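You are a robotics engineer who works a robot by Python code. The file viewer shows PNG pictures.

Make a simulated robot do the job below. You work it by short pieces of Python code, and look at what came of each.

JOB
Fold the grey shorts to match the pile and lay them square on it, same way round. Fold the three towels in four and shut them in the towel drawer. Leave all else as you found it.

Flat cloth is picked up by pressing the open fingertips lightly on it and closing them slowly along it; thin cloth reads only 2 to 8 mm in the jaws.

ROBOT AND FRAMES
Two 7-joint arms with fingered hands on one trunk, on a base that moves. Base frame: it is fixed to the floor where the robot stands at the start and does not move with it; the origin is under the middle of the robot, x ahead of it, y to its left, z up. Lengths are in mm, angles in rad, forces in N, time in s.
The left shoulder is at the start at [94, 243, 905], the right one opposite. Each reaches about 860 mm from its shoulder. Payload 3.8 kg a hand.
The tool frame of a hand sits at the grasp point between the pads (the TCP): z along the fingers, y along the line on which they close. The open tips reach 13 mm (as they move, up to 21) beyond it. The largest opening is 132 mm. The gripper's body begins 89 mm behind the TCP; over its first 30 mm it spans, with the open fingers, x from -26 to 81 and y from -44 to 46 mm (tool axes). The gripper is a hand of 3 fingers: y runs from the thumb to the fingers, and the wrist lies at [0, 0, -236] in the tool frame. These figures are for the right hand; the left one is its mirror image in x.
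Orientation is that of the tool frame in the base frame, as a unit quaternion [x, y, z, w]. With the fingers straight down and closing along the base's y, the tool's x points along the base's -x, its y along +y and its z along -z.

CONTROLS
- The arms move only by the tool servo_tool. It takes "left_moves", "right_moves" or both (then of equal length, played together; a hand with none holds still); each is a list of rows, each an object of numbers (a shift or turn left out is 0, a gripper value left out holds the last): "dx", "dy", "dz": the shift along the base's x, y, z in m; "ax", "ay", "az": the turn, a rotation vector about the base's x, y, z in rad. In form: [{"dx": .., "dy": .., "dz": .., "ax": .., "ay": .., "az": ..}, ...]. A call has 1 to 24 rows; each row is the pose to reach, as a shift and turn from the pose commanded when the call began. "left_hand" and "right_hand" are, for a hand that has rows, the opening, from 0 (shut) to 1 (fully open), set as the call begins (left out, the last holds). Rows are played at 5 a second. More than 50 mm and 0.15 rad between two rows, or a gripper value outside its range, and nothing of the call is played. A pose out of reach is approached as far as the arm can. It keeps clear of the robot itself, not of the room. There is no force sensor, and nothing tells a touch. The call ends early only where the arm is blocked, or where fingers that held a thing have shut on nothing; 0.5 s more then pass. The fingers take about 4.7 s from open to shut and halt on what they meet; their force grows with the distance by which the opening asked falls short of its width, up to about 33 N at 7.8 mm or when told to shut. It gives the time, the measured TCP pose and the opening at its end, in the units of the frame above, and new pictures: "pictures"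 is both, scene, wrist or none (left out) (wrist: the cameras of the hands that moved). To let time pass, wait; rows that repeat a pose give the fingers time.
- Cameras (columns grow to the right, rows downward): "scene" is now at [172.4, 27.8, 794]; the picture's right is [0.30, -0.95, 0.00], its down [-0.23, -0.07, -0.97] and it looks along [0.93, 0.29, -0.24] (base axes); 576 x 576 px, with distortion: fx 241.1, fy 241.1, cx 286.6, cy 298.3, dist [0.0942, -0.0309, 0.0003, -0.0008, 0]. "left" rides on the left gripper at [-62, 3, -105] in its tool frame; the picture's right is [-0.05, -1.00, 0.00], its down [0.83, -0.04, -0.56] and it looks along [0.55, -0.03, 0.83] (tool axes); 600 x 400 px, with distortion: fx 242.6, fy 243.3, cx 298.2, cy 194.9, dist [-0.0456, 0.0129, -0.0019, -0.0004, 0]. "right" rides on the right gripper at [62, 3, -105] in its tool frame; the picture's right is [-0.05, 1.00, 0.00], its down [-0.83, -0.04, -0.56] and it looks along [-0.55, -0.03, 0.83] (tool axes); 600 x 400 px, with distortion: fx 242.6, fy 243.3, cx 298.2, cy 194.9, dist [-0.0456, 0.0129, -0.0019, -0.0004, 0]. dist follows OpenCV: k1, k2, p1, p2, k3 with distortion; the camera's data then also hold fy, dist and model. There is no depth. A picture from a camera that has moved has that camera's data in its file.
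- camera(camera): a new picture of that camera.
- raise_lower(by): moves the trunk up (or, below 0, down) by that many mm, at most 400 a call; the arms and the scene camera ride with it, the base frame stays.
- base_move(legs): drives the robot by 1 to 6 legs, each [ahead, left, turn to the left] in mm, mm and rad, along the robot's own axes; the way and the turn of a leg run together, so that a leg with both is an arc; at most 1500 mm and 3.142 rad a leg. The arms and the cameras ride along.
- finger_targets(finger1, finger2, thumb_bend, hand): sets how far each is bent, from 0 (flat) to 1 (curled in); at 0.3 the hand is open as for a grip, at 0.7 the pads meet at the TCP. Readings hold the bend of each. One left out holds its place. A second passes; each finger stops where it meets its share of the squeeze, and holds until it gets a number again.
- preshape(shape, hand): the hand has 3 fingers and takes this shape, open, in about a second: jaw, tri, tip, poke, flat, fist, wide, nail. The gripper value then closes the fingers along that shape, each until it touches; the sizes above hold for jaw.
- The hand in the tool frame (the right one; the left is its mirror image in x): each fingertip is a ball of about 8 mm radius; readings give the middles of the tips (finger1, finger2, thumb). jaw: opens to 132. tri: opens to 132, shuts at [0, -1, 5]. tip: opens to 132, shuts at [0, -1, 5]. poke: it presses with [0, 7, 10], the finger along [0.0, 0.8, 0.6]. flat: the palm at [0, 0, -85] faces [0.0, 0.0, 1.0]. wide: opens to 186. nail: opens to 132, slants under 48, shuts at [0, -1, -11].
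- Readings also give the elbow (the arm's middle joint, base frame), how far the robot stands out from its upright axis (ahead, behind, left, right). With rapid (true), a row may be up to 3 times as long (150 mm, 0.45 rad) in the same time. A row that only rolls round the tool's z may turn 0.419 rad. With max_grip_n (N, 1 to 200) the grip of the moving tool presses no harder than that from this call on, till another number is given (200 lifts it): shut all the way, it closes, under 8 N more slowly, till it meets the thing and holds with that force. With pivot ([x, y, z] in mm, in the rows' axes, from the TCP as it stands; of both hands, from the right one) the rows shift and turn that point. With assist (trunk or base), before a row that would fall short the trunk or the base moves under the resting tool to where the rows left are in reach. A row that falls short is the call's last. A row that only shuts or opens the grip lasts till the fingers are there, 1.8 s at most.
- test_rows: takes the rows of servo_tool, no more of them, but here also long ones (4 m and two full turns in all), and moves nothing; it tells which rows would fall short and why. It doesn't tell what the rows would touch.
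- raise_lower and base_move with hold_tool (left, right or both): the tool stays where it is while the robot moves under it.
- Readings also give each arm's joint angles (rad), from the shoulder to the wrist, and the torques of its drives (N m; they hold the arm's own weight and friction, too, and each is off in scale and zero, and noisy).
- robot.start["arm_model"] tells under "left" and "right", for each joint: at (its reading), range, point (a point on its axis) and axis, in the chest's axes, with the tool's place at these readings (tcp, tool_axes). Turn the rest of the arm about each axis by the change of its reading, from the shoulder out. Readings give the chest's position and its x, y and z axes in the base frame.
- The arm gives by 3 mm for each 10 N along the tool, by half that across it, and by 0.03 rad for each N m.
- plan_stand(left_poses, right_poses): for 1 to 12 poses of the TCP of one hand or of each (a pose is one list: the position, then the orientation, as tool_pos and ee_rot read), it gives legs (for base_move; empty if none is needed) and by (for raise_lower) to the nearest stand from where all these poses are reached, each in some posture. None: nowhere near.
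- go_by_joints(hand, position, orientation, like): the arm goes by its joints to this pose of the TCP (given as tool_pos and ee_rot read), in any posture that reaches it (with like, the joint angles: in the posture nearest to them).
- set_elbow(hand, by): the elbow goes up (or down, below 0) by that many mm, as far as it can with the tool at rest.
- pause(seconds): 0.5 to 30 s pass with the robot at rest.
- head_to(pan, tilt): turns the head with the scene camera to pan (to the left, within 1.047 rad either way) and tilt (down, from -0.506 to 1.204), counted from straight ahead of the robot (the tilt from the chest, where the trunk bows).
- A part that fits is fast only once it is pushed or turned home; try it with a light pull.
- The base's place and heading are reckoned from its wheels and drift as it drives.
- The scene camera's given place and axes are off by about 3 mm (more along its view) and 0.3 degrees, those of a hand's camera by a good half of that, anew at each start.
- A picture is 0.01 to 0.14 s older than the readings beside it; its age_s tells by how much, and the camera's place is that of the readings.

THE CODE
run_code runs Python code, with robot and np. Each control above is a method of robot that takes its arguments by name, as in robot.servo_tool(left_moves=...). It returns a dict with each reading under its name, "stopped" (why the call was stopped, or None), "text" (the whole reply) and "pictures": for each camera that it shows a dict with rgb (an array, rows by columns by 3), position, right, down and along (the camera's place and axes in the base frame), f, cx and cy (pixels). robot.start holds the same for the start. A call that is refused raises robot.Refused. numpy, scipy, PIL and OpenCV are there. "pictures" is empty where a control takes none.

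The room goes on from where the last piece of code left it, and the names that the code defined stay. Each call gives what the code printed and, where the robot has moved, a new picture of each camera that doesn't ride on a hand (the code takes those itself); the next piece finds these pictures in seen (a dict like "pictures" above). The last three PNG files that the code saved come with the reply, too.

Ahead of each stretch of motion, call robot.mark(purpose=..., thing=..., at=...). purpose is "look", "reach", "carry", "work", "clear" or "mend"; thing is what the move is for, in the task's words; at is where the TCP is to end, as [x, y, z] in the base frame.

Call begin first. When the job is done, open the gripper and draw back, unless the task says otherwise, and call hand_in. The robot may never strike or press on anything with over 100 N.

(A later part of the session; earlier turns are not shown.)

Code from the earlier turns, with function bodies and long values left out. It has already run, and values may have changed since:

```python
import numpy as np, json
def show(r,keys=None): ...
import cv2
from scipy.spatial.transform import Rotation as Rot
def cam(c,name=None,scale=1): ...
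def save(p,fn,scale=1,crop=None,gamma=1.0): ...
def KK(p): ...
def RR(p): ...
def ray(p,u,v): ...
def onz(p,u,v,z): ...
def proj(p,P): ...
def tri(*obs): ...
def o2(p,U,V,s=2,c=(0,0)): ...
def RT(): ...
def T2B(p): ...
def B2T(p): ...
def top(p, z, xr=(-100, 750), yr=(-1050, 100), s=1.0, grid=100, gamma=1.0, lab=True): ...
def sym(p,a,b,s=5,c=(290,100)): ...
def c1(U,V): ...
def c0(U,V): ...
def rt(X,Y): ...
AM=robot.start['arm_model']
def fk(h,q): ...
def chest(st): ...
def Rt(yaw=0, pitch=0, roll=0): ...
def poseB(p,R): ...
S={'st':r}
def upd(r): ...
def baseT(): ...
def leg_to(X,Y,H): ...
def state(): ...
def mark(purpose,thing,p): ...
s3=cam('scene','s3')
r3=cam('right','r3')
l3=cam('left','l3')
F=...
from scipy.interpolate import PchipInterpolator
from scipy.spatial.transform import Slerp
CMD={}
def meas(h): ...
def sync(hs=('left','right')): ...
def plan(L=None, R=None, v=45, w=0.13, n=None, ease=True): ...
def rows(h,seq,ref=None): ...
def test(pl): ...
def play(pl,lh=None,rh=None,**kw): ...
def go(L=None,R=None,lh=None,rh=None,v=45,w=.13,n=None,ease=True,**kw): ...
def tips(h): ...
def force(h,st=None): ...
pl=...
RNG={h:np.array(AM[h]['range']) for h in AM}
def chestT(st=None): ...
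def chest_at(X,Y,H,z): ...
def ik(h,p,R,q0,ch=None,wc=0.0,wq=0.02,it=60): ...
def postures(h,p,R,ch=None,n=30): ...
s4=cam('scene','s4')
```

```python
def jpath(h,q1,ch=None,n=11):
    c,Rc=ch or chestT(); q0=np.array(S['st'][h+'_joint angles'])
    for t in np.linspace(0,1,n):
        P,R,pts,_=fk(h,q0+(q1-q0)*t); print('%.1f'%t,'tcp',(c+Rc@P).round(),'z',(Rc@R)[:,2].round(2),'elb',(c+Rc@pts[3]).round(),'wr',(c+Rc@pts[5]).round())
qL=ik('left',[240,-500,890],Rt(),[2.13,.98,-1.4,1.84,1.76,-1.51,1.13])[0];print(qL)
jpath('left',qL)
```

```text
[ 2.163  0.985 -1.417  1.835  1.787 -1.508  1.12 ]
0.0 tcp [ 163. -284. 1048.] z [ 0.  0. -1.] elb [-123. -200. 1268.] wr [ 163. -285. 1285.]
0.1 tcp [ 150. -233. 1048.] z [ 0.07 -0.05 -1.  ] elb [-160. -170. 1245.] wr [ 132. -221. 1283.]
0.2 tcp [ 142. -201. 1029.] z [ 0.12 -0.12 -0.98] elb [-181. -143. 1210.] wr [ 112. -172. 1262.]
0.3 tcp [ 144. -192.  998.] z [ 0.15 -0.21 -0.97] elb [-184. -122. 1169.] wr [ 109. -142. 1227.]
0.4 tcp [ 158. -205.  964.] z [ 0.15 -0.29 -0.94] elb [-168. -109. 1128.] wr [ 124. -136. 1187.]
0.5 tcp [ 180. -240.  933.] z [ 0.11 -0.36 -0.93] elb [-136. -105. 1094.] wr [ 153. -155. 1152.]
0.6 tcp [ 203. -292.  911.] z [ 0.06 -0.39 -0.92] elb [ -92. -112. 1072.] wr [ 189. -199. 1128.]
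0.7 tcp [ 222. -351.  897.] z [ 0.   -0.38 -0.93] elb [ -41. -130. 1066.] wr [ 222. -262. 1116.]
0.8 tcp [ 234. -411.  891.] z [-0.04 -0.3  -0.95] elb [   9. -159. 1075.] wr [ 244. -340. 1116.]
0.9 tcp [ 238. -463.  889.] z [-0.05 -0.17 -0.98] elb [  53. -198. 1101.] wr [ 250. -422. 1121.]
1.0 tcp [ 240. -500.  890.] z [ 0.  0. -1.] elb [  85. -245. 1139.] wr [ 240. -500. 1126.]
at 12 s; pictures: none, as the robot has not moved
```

```python
def byjoints(h,p,R,like=None):
    a=poseB(p,R); kw={} if like is None else dict(like=[float(x) for x in like])
    r=upd(robot.go_by_joints(hand=h,position=[float(x) for x in a[:3]],orientation=[float(x) for x in a[3:]],**kw)); sync(); return r
mark('reach','grey shorts',[240,-500,840])
byjoints('left',[240,-500,900],Rt(),qL); state()
pl=plan(L=[([240,-500,850],Rt())],R=[([190,-840,850],Rt())]); test(pl)
play(pl,lh=.45,rh=.45); state()
for h in CMD: print(tips(h),S['st'][h+'_fingertips'],S['st'][h+'_bend'],S['st'][h+'_joint torques'])
s4=cam('scene','s4');r4=cam('right','r4');l4=cam('left','l4')
save(s4,'a.png',2,gamma=.7); save(r4,'b.png',2,gamma=.7); save(l4,'c.png',2,gamma=.7)
```

```text
t 17.1 base [-215.8   -675.34     0.199] chest [-174.174 -664.752 1058.8  ] bow 0.49 out [570.0, 280.0, 420.0, 430.0]
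  left [ 239.2 -499.1  900. ] z [ 0.  0. -1.] y [ 1. -0.  0.] w 131.9 elb [  84. -244. 1135.] q [ 2.14  0.98 -1.36  1.83  1.78 -1.56  1.13]
  right [ 149.7 -694.2 1038.2] z [-0.   -0.01 -1.  ] y [-0.2   0.98 -0.01] w 131.9 elb [ 227. -947. 1137.] q [ 2.1   0.93 -0.74  2.08  2.06 -2.01  0.2 ]
15 rows: every row is in reach
left fingertips at the last pose, as now bent (base frame): [[795.0, -254.0, 845.0], [803.0, -232.0, 845.0], [658.0, -195.0, 846.0]]
right fingertips at the last pose, as now bent (base frame): [[644.0, -537.0, 845.0], [636.0, -560.0, 845.0], [499.0, -499.0, 846.0]]
t 20.8 base [-215.8   -675.34     0.199] chest [-173.953 -664.781 1057.4  ] bow 0.49 out [560.0, 280.0, 420.0, 580.0]
  left [ 240.3 -500.4  850.3] z [-0.  0. -1.] y [ 1. -0. -0.] w 59.0 elb [  91. -244. 1108.] q [ 2.06  0.96 -1.39  1.84  1.7  -1.49  1.14]
  right [ 190.3 -840.9  850.1] z [ 0.  0. -1.] y [ 1. -0.  0.] w 59.4 elb [  122. -1131.  1115.] q [ 1.77  1.6  -1.17  2.41  1.7  -1.46  1.44]
[[ 277.154 -512.472  845.129]
 [ 277.071 -488.872  844.745]
 [ 201.17  -500.414  846.773]] [[-12.0, 36.9, 5.0], [11.6, 36.8, 5.4], [0.0, -39.1, 3.7]] [0.52, 0.52, 0.52] [18.42, 5.42, 5.75, -1.26, -0.03, -0.08, 0.0]
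[[ 228.344 -828.608  845.612]
 [ 228.028 -853.207  844.399]
 [ 151.836 -840.448  845.093]] [[12.3, 38.0, 4.6], [-12.3, 37.7, 5.8], [0.4, -38.5, 4.9]] [0.52, 0.52, 0.52] [8.15, 3.22, 5.16, -1.17, 0.14, 0.04, 0.05]
at 21 s; pictures: scene, a.png, b.png, c.png
```

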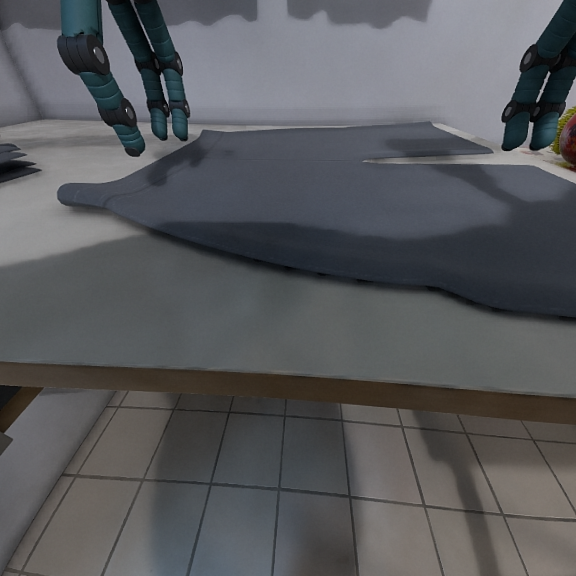

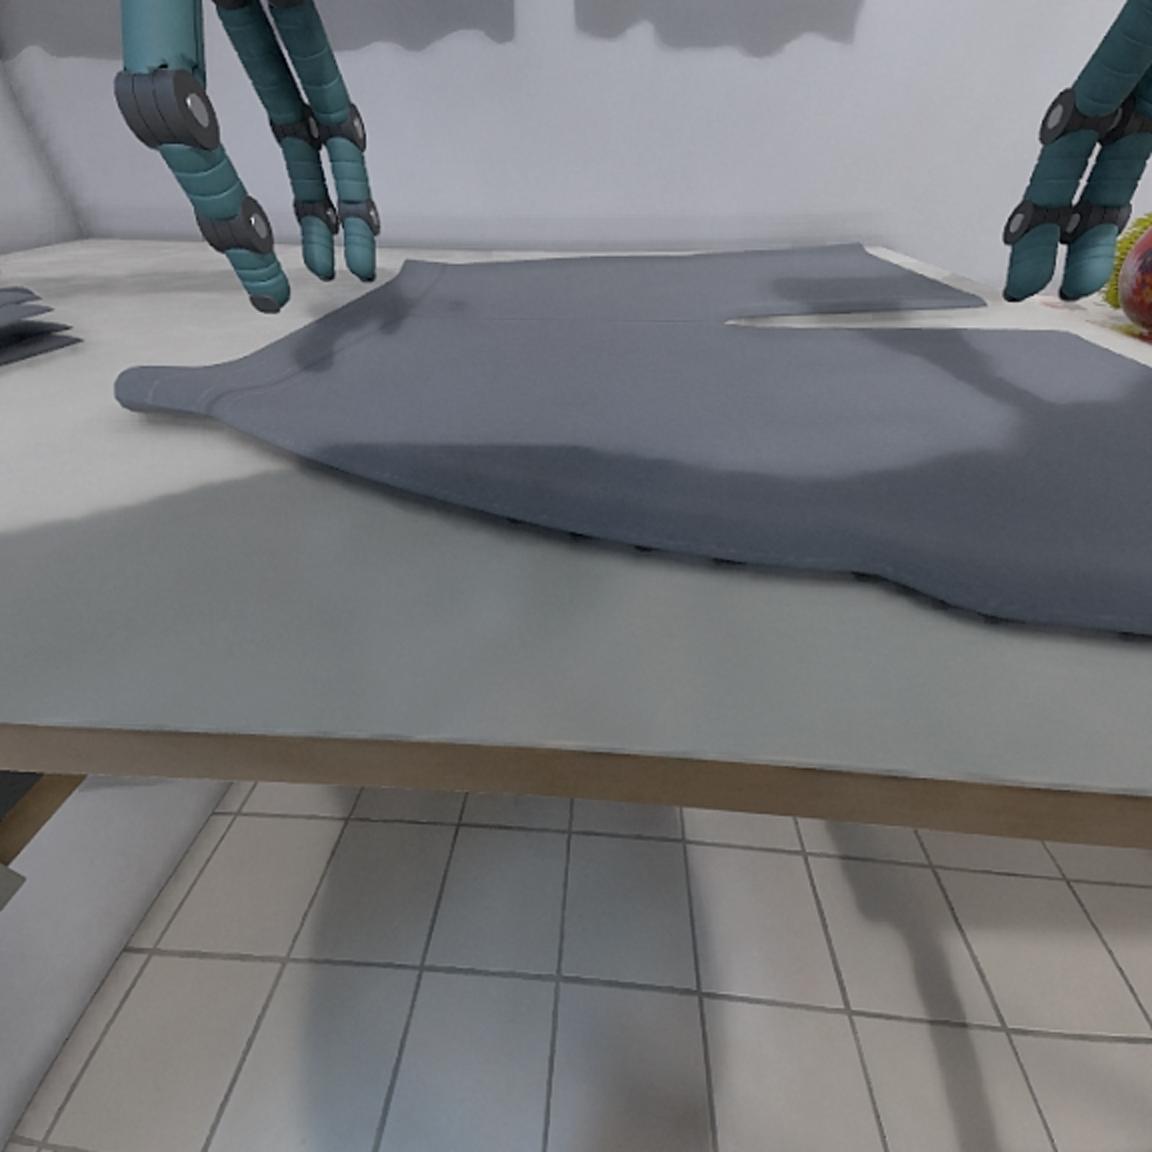

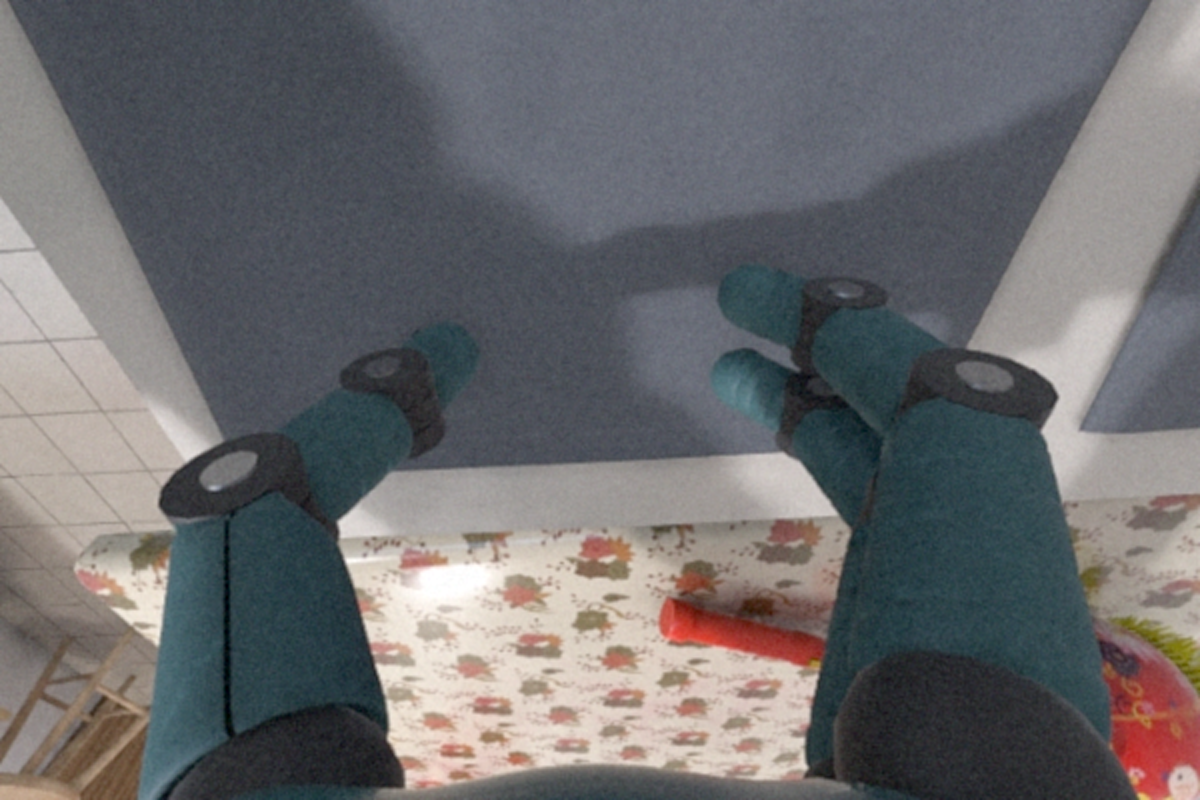

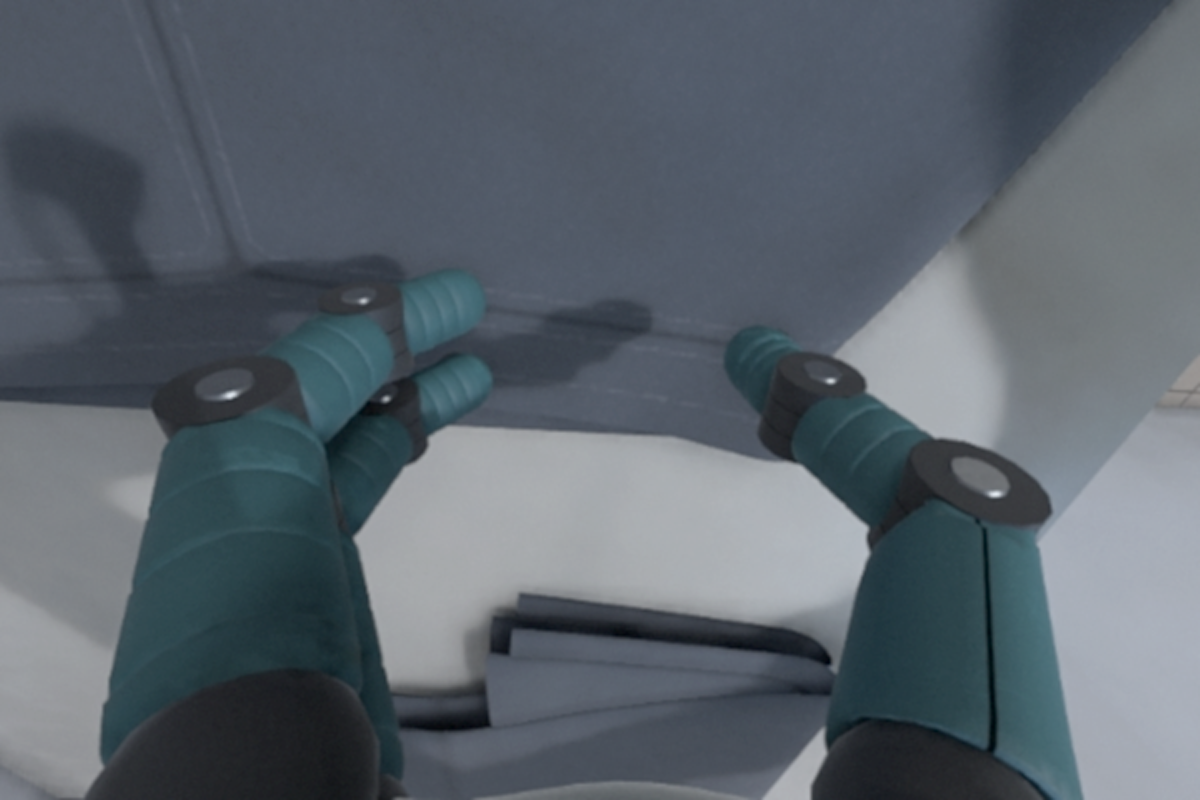

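```python
for h,p in(('left',l4),('right',r4)):
    print(h,'in scene',proj(s4,T2B(tips(h)))*2+.5,'\n in own',proj(p,T2B(tips(h)))*2+.5)
F={
'waist seam mid':[o2(l4,241,267),o2(s3,447,513)],
'waist seam mid2':[o2(l4,241,267),o2(s4,384,318)],
'hem far in':[o2(r4,1081,431),o2(s4,987,306)],
'hem far in2':[o2(s3,901,507),o2(s4,987,306)],
'hem near in':[o2(s3,941,552),o2(s4,1069,331)],
'crotch':[o2(s3,692,523),o2(s4,724,323)],
'table BR':[o2(s3,838,390),o2(s4,882,248)],
'waist far':[o2(s3,438,422),o2(s4,406,260)],
'hem far':[o2(s3,816,394),o2(s4,861,243)],
'hem3':[o2(s3,207,561),o2(s4,83,341),o2(l4,519,593)],
}
for k,v in F.items():
    X,e=tri(*v);print(k,B2T(X).round(1),e)
for z in(800,805,810,815): print(z,[B2T(onz(*o2(s4,*uv),z))[:2].round(1) for uv in[(0,722),(576,745),(1151,790)]])
test(plan(L=[([260,-500,826],None),([160,-500,826],None)],R=[([258,-830,826],None),([158,-830,826],None)]))
```

```text
left in scene [[370.164 268.255]
 [327.977 267.277]
 [275.43  290.619]] 
 in own [[454.068 303.084]
 [464.356 383.666]
 [752.532 362.074]]
right in scene [[1028.782  288.421]
 [1088.21   291.729]
 [1206.108  339.229]] 
 in own [[750.625 299.513]
 [737.426 382.302]
 [449.869 355.585]]
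waist seam mid [ 353.6 -502.5  808.4] [array([1.9, 4.2]), array([1.5, 0.1])]
waist seam mid2 [ 353.  -493.3  804.9] [array([10.6, 15.6]), array([8.2, 0.4])]
hem far in [ 379.4 -907.2  809.5] [array([-0.2,  0.2]), array([-0.2,  0. ])]
hem far in2 [ 394.7 -917.3  806.5] [array([-0.3, -0.1]), array([0.4, 0. ])]
hem near in [ 320.  -920.6  808. ] [array([2.4, 0.7]), array([-3.5, -0.3])]
crotch [ 358.4 -726.5  805.4] [array([0.2, 0. ]), array([-0.2, -0. ])]
table BR [ 715.5 -963.1  804.5] [array([0., 0.]), array([-0.,  0.])]
waist far [ 550.3 -436.   813. ] [array([-0.4,  0. ]), array([ 0.5, -0. ])]
hem far [ 668.7 -918.4  814.7] [array([0.4, 0. ]), array([-0.5,  0. ])]
hem3 [ 274.  -326.   801.6] [array([-0.3,  0.1]), array([1.4, 0.5]), array([0.2, 0.9])]
800 [array([  12.3, -523. ]), array([  13.7, -645.4]), array([  14.1, -755.2])]
805 [array([   9.3, -529.8]), array([  10.6, -645.6]), array([  11. , -749.4])]
810 [array([   6.3, -536.7]), array([   7.5, -645.8]), array([   7.9, -743.7])]
815 [array([   3.3, -543.5]), array([   4.4, -646. ]), array([   4.7, -737.9])]
6 rows: every row is in reach
left fingertips at the last pose, as now bent (base frame): [[684.0, -216.0, 821.0], [692.0, -194.0, 821.0], [616.0, -180.0, 822.0]]
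right fingertips at the last pose, as now bent (base frame): [[583.0, -505.0, 821.0], [575.0, -528.0, 821.0], [507.0, -491.0, 822.0]]
at 21 s; pictures: scene
```

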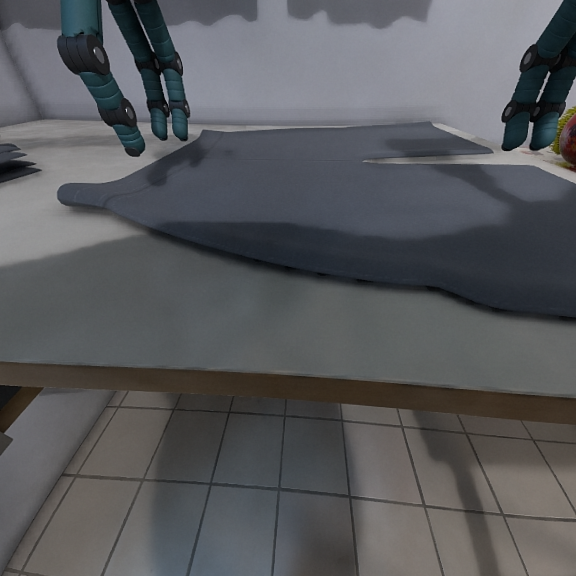

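```python
def Fest(h,st0):
    J,t=force(h); t0=np.array(st0[h+'_joint torques'])
    return -np.linalg.lstsq(J,t-t0,rcond=None)[0]
mark('reach','grey shorts',[265,-830,820])
go(L=[([270,-505,832],None)],R=[([262,-825,832],None)],v=25)
go(L=[([270,-505,828],None)],R=[([262,-825,828],None)],n=1); st0=S['st']
for z in (825,822,819):
    go(L=[([270,-505,z],None)],R=[([262,-825,z],None)],n=1)
    print(z,[(meas(h)[0].round(1),Fest(h,st0).round(1),S['st'][h+'_bend'],S['st'][h+'_grip_width']) for h in CMD])
    if max(Fest(h,st0)[2] for h in CMD)>4: break
s=cam('scene');save(s,'a.png',2,gamma=.7);save(cam('right'),'b.png',1,gamma=.7); save(cam('left'),'c.png',1,gamma=.7)
```

```text
825 [(array([ 271.1, -505.4,  825.3]), array([ 0.4, -0.1,  0.8]), [0.52, 0.52, 0.52], 59.0), (array([ 262.2, -825. ,  824.9]), array([ 0.1, -0.3, -0.1]), [0.52, 0.52, 0.52], 59.4)]
822 [(array([ 270.9, -505.5,  822.1]), array([-0.2,  0.1,  1.3]), [0.52, 0.52, 0.52], 59.0), (array([ 262.3, -825.3,  822.3]), array([ 0.3, -0.5, -0.6]), [0.52, 0.52, 0.52], 59.4)]
819 [(array([ 270.7, -505.5,  819.3]), array([0.1, 0.4, 1.3]), [0.52, 0.52, 0.52], 59.0), (array([ 262.3, -825.4,  819. ]), array([ 0.3, -0.5, -0.4]), [0.52, 0.52, 0.52], 59.4)]
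at 24 s; pictures: scene, a.png, b.png, c.png
```

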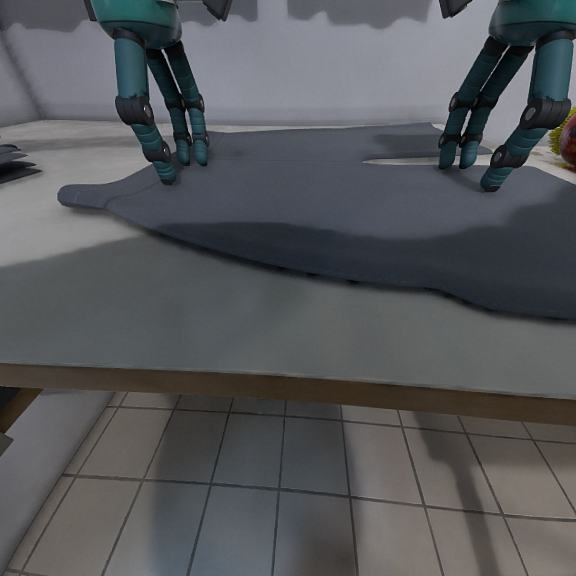

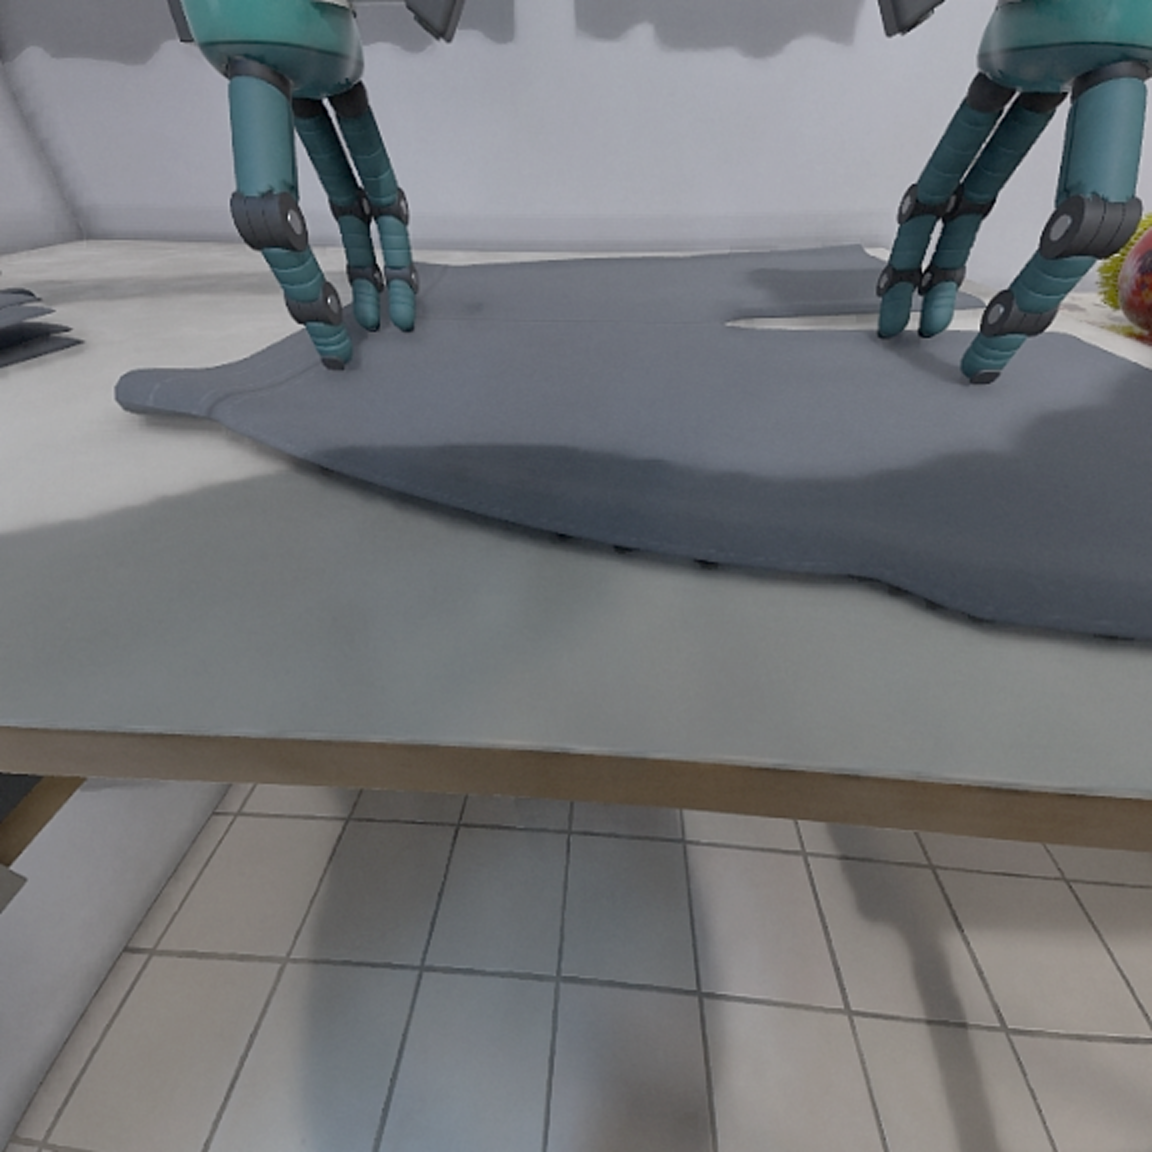

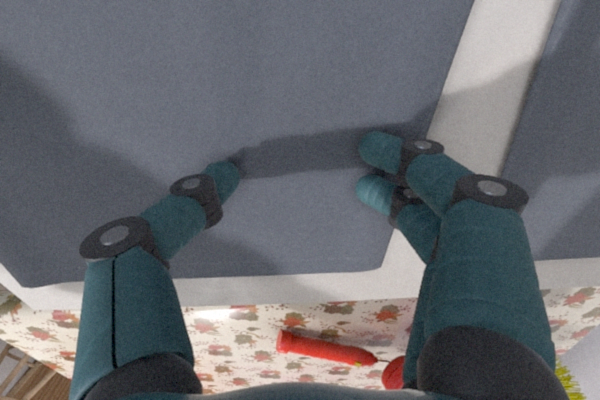

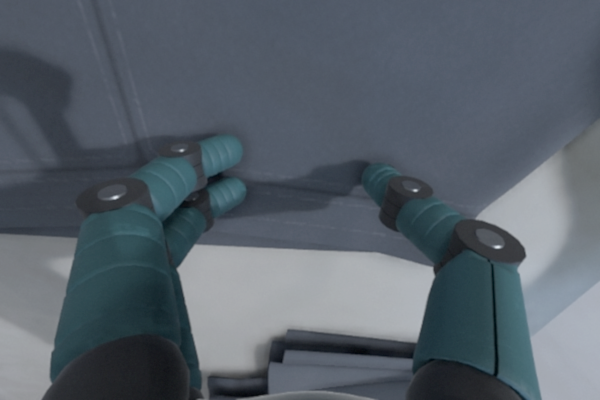

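```python
def touch(hs,st0,F=3.0,step=2,zmin=808):
    done={h:False for h in hs}
    while not all(done.values()):
        a={}
        for h in hs:
            if not done[h]: a['L' if h=='left' else 'R']=[(CMD[h][0]-[0,0,step],None)]
        if not go(**a,n=1): break
        for h in hs:
            f=Fest(h,st0); print(h,'cmd %.1f'%CMD[h][0][2],meas(h)[0].round(1),f.round(1),S['st'][h+'_bend'],S['st'][h+'_grip_width'])
            if f[2]>F or CMD[h][0][2]-step<zmin: done[h]=True
touch(['left','right'],st0,F=3.5,zmin=810)
```

```text
left cmd 817.0 [ 270.8 -505.2  817. ] [ 0.5 -0.6  0.7] [0.52, 0.52, 0.52] 59.0
right cmd 817.0 [ 262.1 -825.4  816.7] [ 0.2  0.1 -0.2] [0.52, 0.52, 0.52] 59.4
left cmd 815.0 [ 270.5 -505.6  815.5] [-0.   0.3  2.6] [0.52, 0.52, 0.52] 59.0
right cmd 815.0 [ 262.2 -825.3  815.3] [ 0.9 -0.1  1.1] [0.52, 0.52, 0.52] 59.4
left cmd 813.0 [ 270.9 -505.6  814.9] [ 0.4 -0.1  5.2] [0.52, 0.52, 0.52] 59.0
right cmd 813.0 [ 262.1 -825.3  814.9] [ 0.9 -0.4  3.9] [0.52, 0.52, 0.52] 59.6
at 26 s; pictures: scene
```

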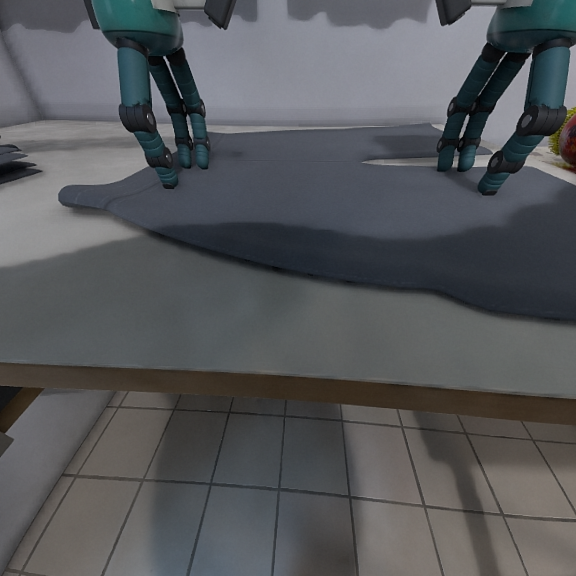

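```python
ZT=800
for nm,a,b in(('waist far',(438,422),(745,502)),('hem far',(816,394),(391,525)),('crotch',(692,523),(541,348)),('waist near',(263,662),(875,207))):
    print(nm,B2T(onz(*o2(s3,*a),808)).round(),B2T(onz(*o2(r3,*b),808)).round())
mark('work','grey shorts',[155,-825,813])
pl=plan(L=[([215,-505,813],None)],R=[([207,-825,813],None)],v=14);play(pl)
print([(meas(h)[0].round(1),Fest(h,st0).round(1)) for h in CMD])
s=cam('scene');save(s,'a.png',2,gamma=.7);save(cam('right'),'b.png',1,gamma=.7); save(cam('left'),'c.png',1,gamma=.7)
```

```text
waist far [ 563. -432.  808.] [ 534. -439.  808.]
hem far [ 689. -925.  808.] [ 654. -912.  808.]
crotch [ 354. -725.  808.] [ 343. -728.  808.]
waist near [ 168. -434.  808.] [ 152. -439.  808.]
[(array([ 216.5, -505.9,  815. ]), array([ 1.3, -0.1,  9.1])), (array([ 207.5, -825.1,  815.1]), array([1.8, 1. , 7.1]))]
at 27 s; pictures: scene, a.png, b.png, c.png
```

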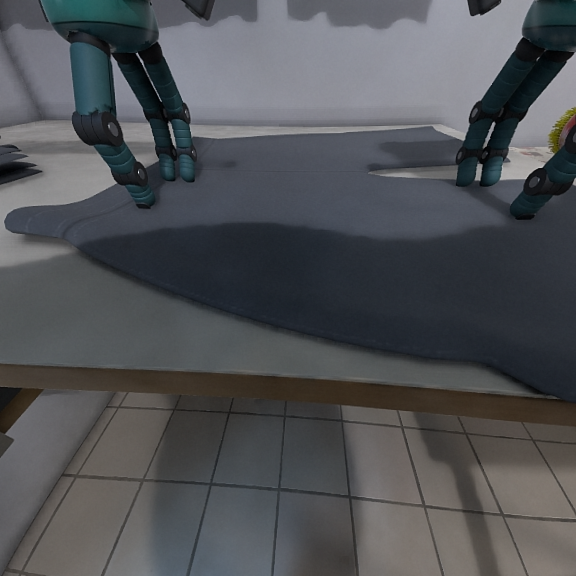

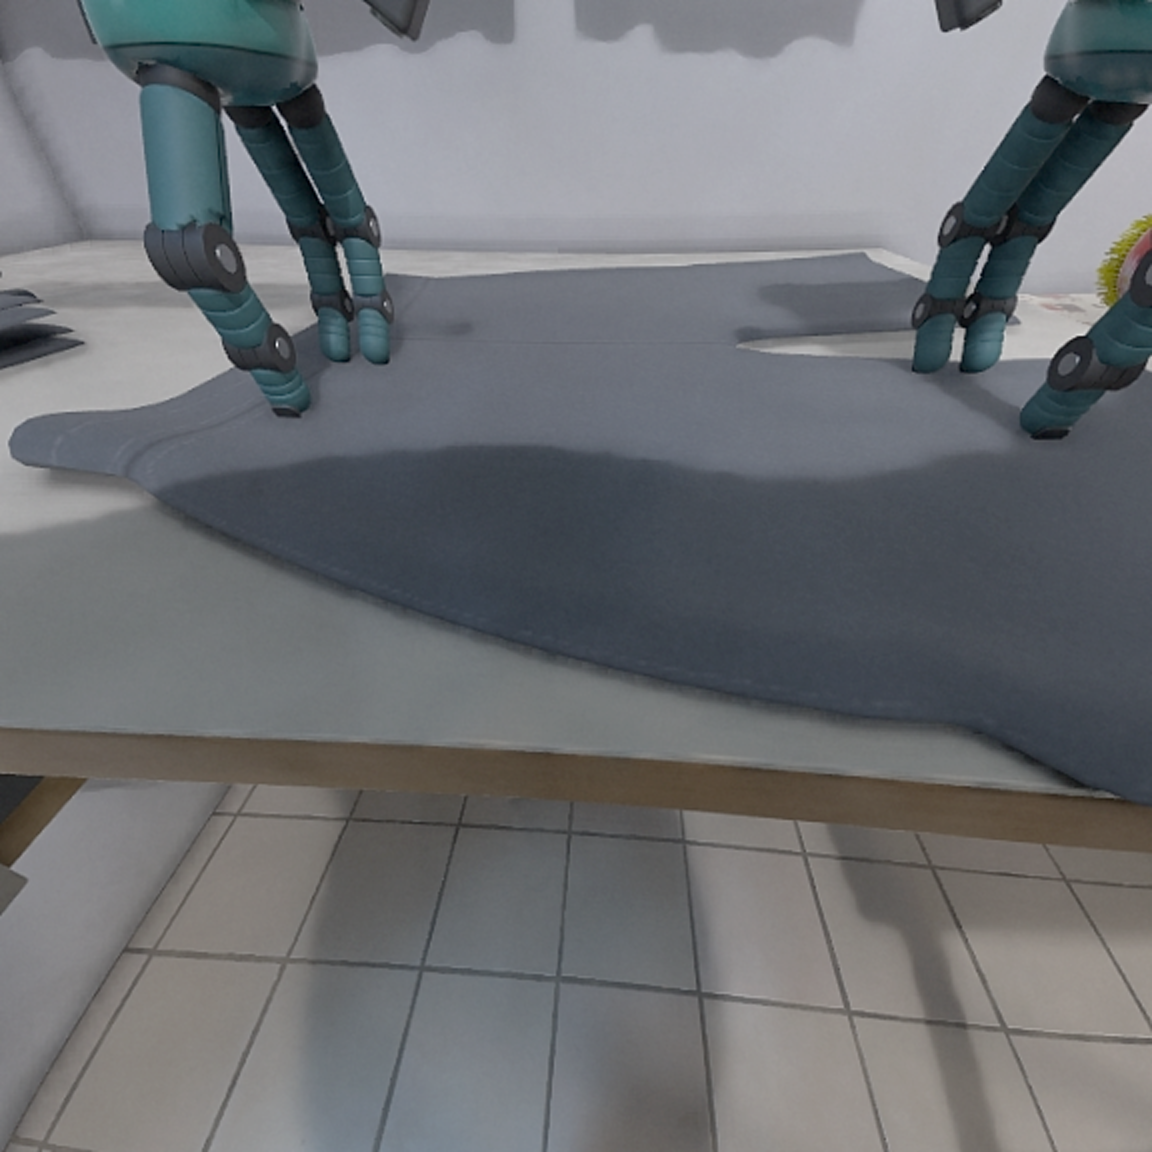

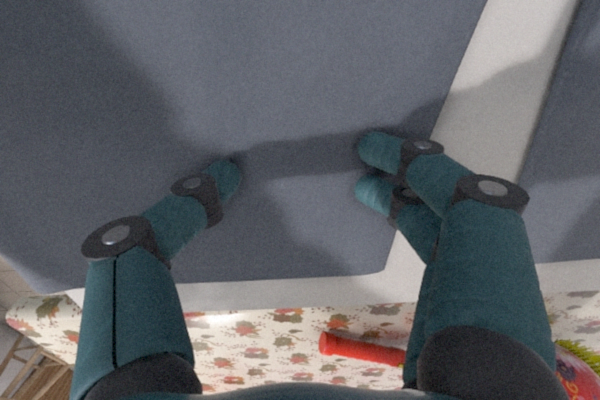

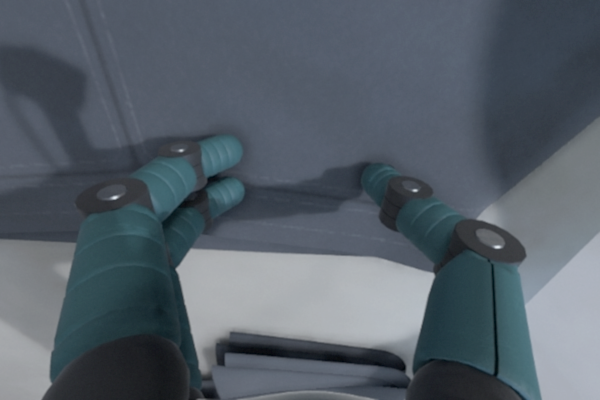

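```python
def brief(r): return ' | '.join(l[:150] for l in r['text'].split('\n') if 'fingertips' not in l)
def test(pl):
    N=len(next(iter(pl.values()))); idx=np.unique(np.round(np.linspace(0,N-1,min(N,24))).astype(int))
    r=robot.test_rows(**{h+'_moves':rows(h,[s[i] for i in idx]) for h,s in pl.items()}); print(N,'rows:',brief(r)); return r
for x in (150,140,130): test(plan(R=[([x,-825,813],None)],v=14))
for x in (520,535,550): test(plan(L=[([x-110,-470,814],None)],R=[([x,-865,814],None)],v=30))
```

```text
6 rows: every row is in reach
6 rows: right hand would fall short: row 5, 6 (row 5: joint 4 at its end (1 is at the shoulder); short by 11.0 mm and 0.0 rad; another posture of the arm reac
7 rows: right hand would fall short: row 5, 6, 7 (row 5: joint 4 at its end (1 is at the shoulder); short by 3.0 mm and 0.0 rad; another posture of the arm re
12 rows: every row is in reach
13 rows: every row is in reach
13 rows: right hand would fall short: row 13 (row 13: the arm is stretched; short by 10.0 mm and 0.0 rad; the last pose is in reach with the trunk moved by -50
at 27 s; pictures: scene
```

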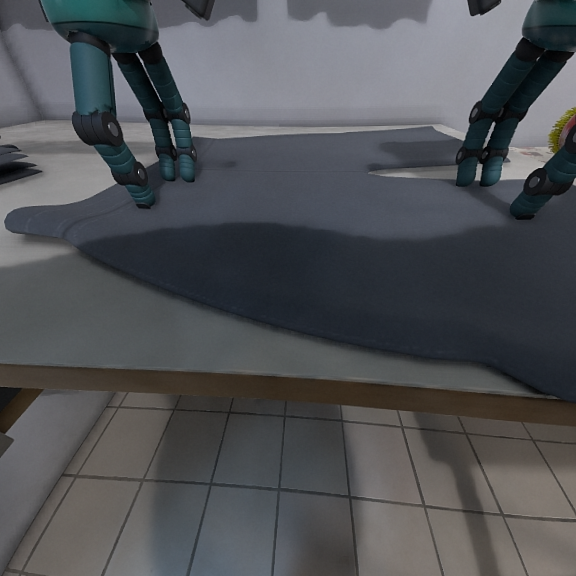

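```python
go(L=[([158,-505,813.5],None)],R=[([150,-825,813.5],None)],v=14)
mark('reach','grey shorts',[525,-872,815])
go(L=[([162,-505,845],None),([260,-490,875],None),([405,-472,850],None)],R=[([156,-825,845],None),([300,-850,875],None),([520,-872,850],None)],lh=.4,rh=.4)
state()
s5=cam('scene','s5');r5=cam('right','r5');l5=cam('left','l5')
save(s5,'a.png',2,gamma=.7); save(r5,'b.png',2,gamma=.7); save(l5,'c.png',2,gamma=.7)
```

```text
STOPPED: stopped in row 3 (left hand): the held thing left the tool; the commanded pose is now the measured one
t: 30.2
left_tool_pos: [681.3, -203.8, 862.2]
left_ee_rot: [0.815, 0.58, -0.002, -0.003]
left_grip_width: 52.7
left_shape: jaw
left_bend: [0.54, 0.54, 0.54]
left_fingertips: [[-12.3, 34.2, 4.4], [11.8, 34.3, 4.9], [0.5, -34.6, 3.7]]
left_joint angles: [2.082, 1.031, -1.382, 2.04, 1.728, -1.485, 1.267]
left_joint torques: [17.38, 4.98, 5.47, -0.85, -0.08, -0.1, 0.05]
left_elbow: [662.9, 92.9, 1120.
t 30.2 base [-215.8   -675.34     0.199] chest [-173.923 -664.559 1057.5  ] bow 0.49 out [510.0, 280.0, 440.0, 580.0]
  left [ 190.9 -502.   862.2] z [-0.01  0.   -1.  ] y [ 1.   -0.   -0.01] w 52.7 elb [  76. -228. 1120.] q [ 2.08  1.03 -1.38  2.04  1.73 -1.48  1.27]
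  right [ 196.3 -832.1  862.5] z [ 0.  0. -1.] y [1. 0. 0.] w 52.1 elb [  143. -1116.  1020.] q [ 1.3   1.34 -0.51  2.36  1.66 -1.83  1.48]
at 30 s; pictures: scene, a.png, b.png, c.png
```

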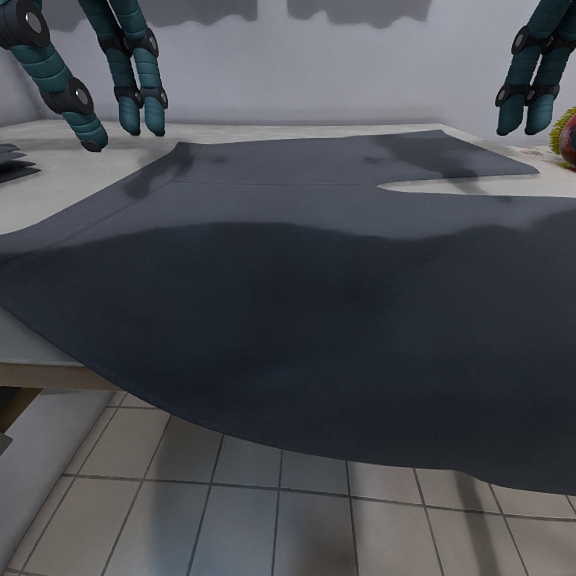

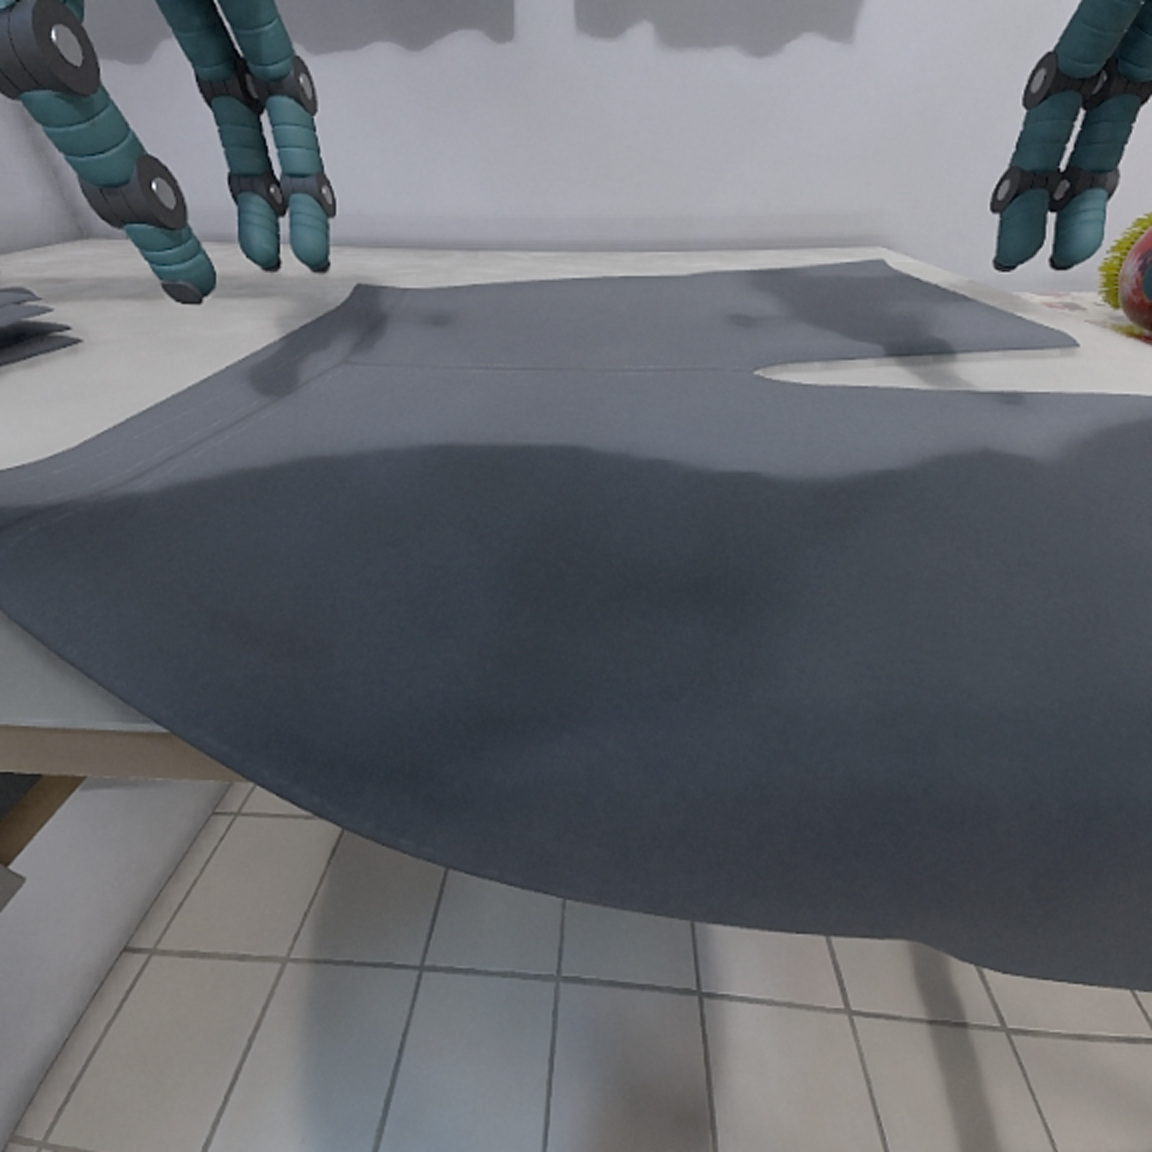

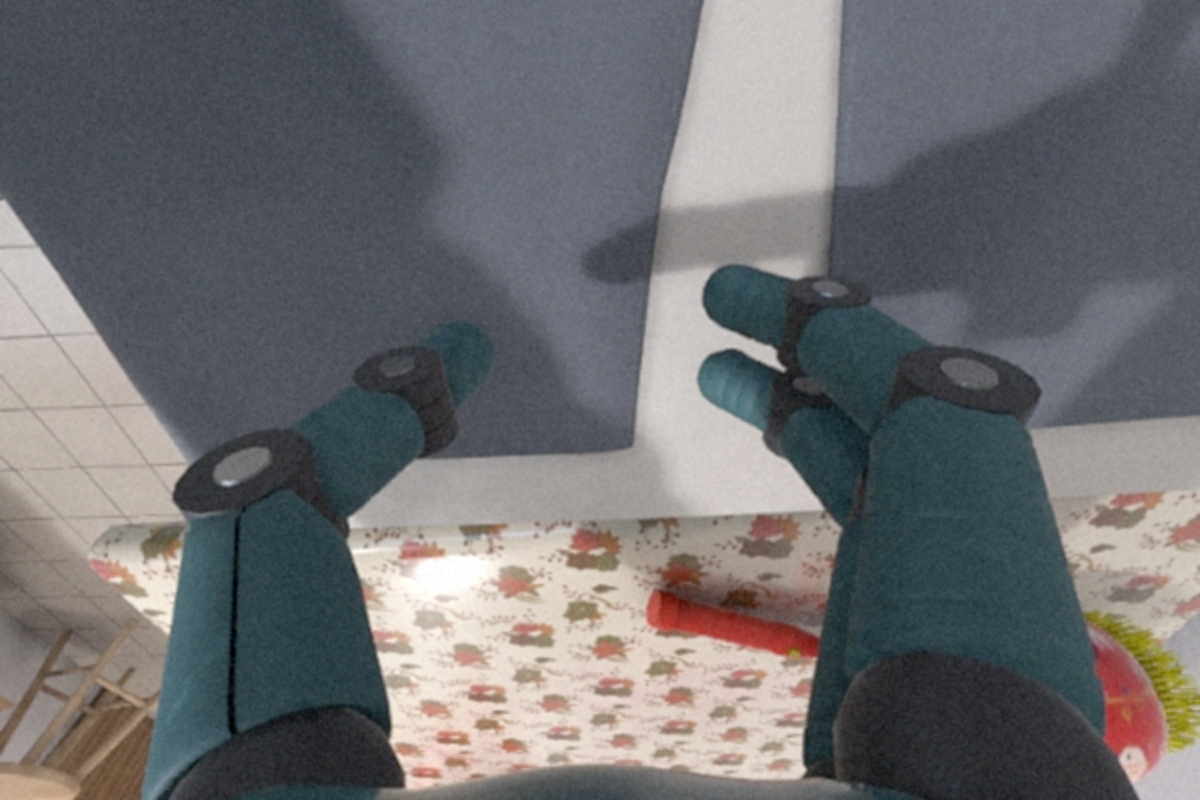

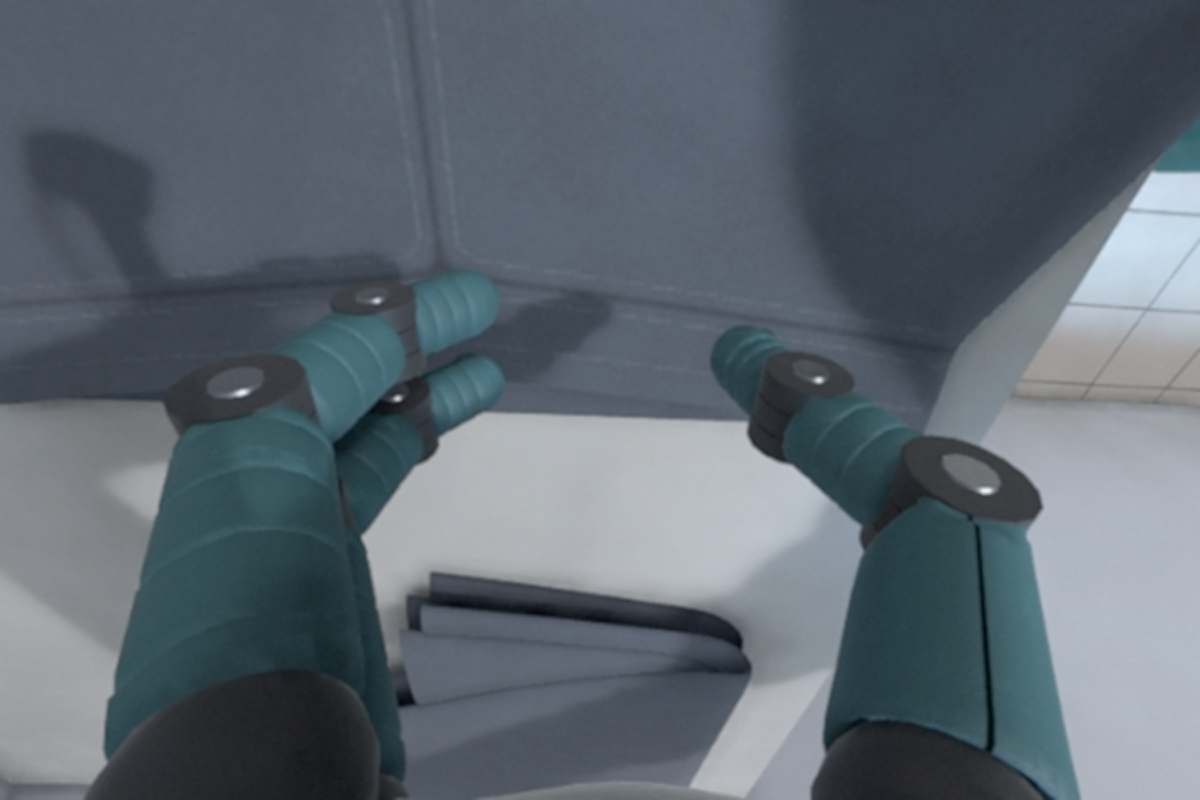

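```python
go(L=[([300,-485,872],Rt()),([405,-472,848],None)],R=[([350,-850,872],Rt()),([520,-872,848],None)])
state()
s5=cam('scene','s5');r5=cam('right','r5');l5=cam('left','l5')
def local(p,c,z,half=110,s=4,gamma=.7,hs=()):
    xr=(c[0]-half,c[0]+half);yr=(c[1]-half,c[1]+half)
    im=top(p,z,xr,yr,s,grid=20,gamma=gamma)
    for h in hs:
        for t in tips(h): cv2.circle(im,(int((yr[1]-t[1])*s),int((xr[1]-t[0])*s)),int(8*s),(255,0,0),1)
    return im
save(np.hstack([local(l5,[405,-472],806,s=3,hs=['left']),local(r5,[520,-872],806,s=3,hs=['right'])]),'a.png'); save(r5,'b.png',2,gamma=.7); save(l5,'c.png',2,gamma=.7)
```

```text
t 33.2 base [-215.8   -675.34     0.199] chest [-174.178 -664.435 1058.1  ] bow 0.49 out [760.0, 280.0, 330.0, 430.0]
  left [ 404.7 -471.2  848.4] z [-0.  0. -1.] y [ 1. -0. -0.] w 52.9 elb [ 137. -338. 1088.] q [ 2.08  0.62 -1.4   0.93  1.68 -1.55  0.56]
  right [ 519.9 -872.3  847.6] z [ 0.  0. -1.] y [ 1. -0.  0.] w 52.3 elb [ 233. -953. 1046.] q [ 1.81  0.88 -0.86  0.7   1.26 -1.73  0.37]
at 33 s; pictures: scene, a.png, b.png, c.png
```

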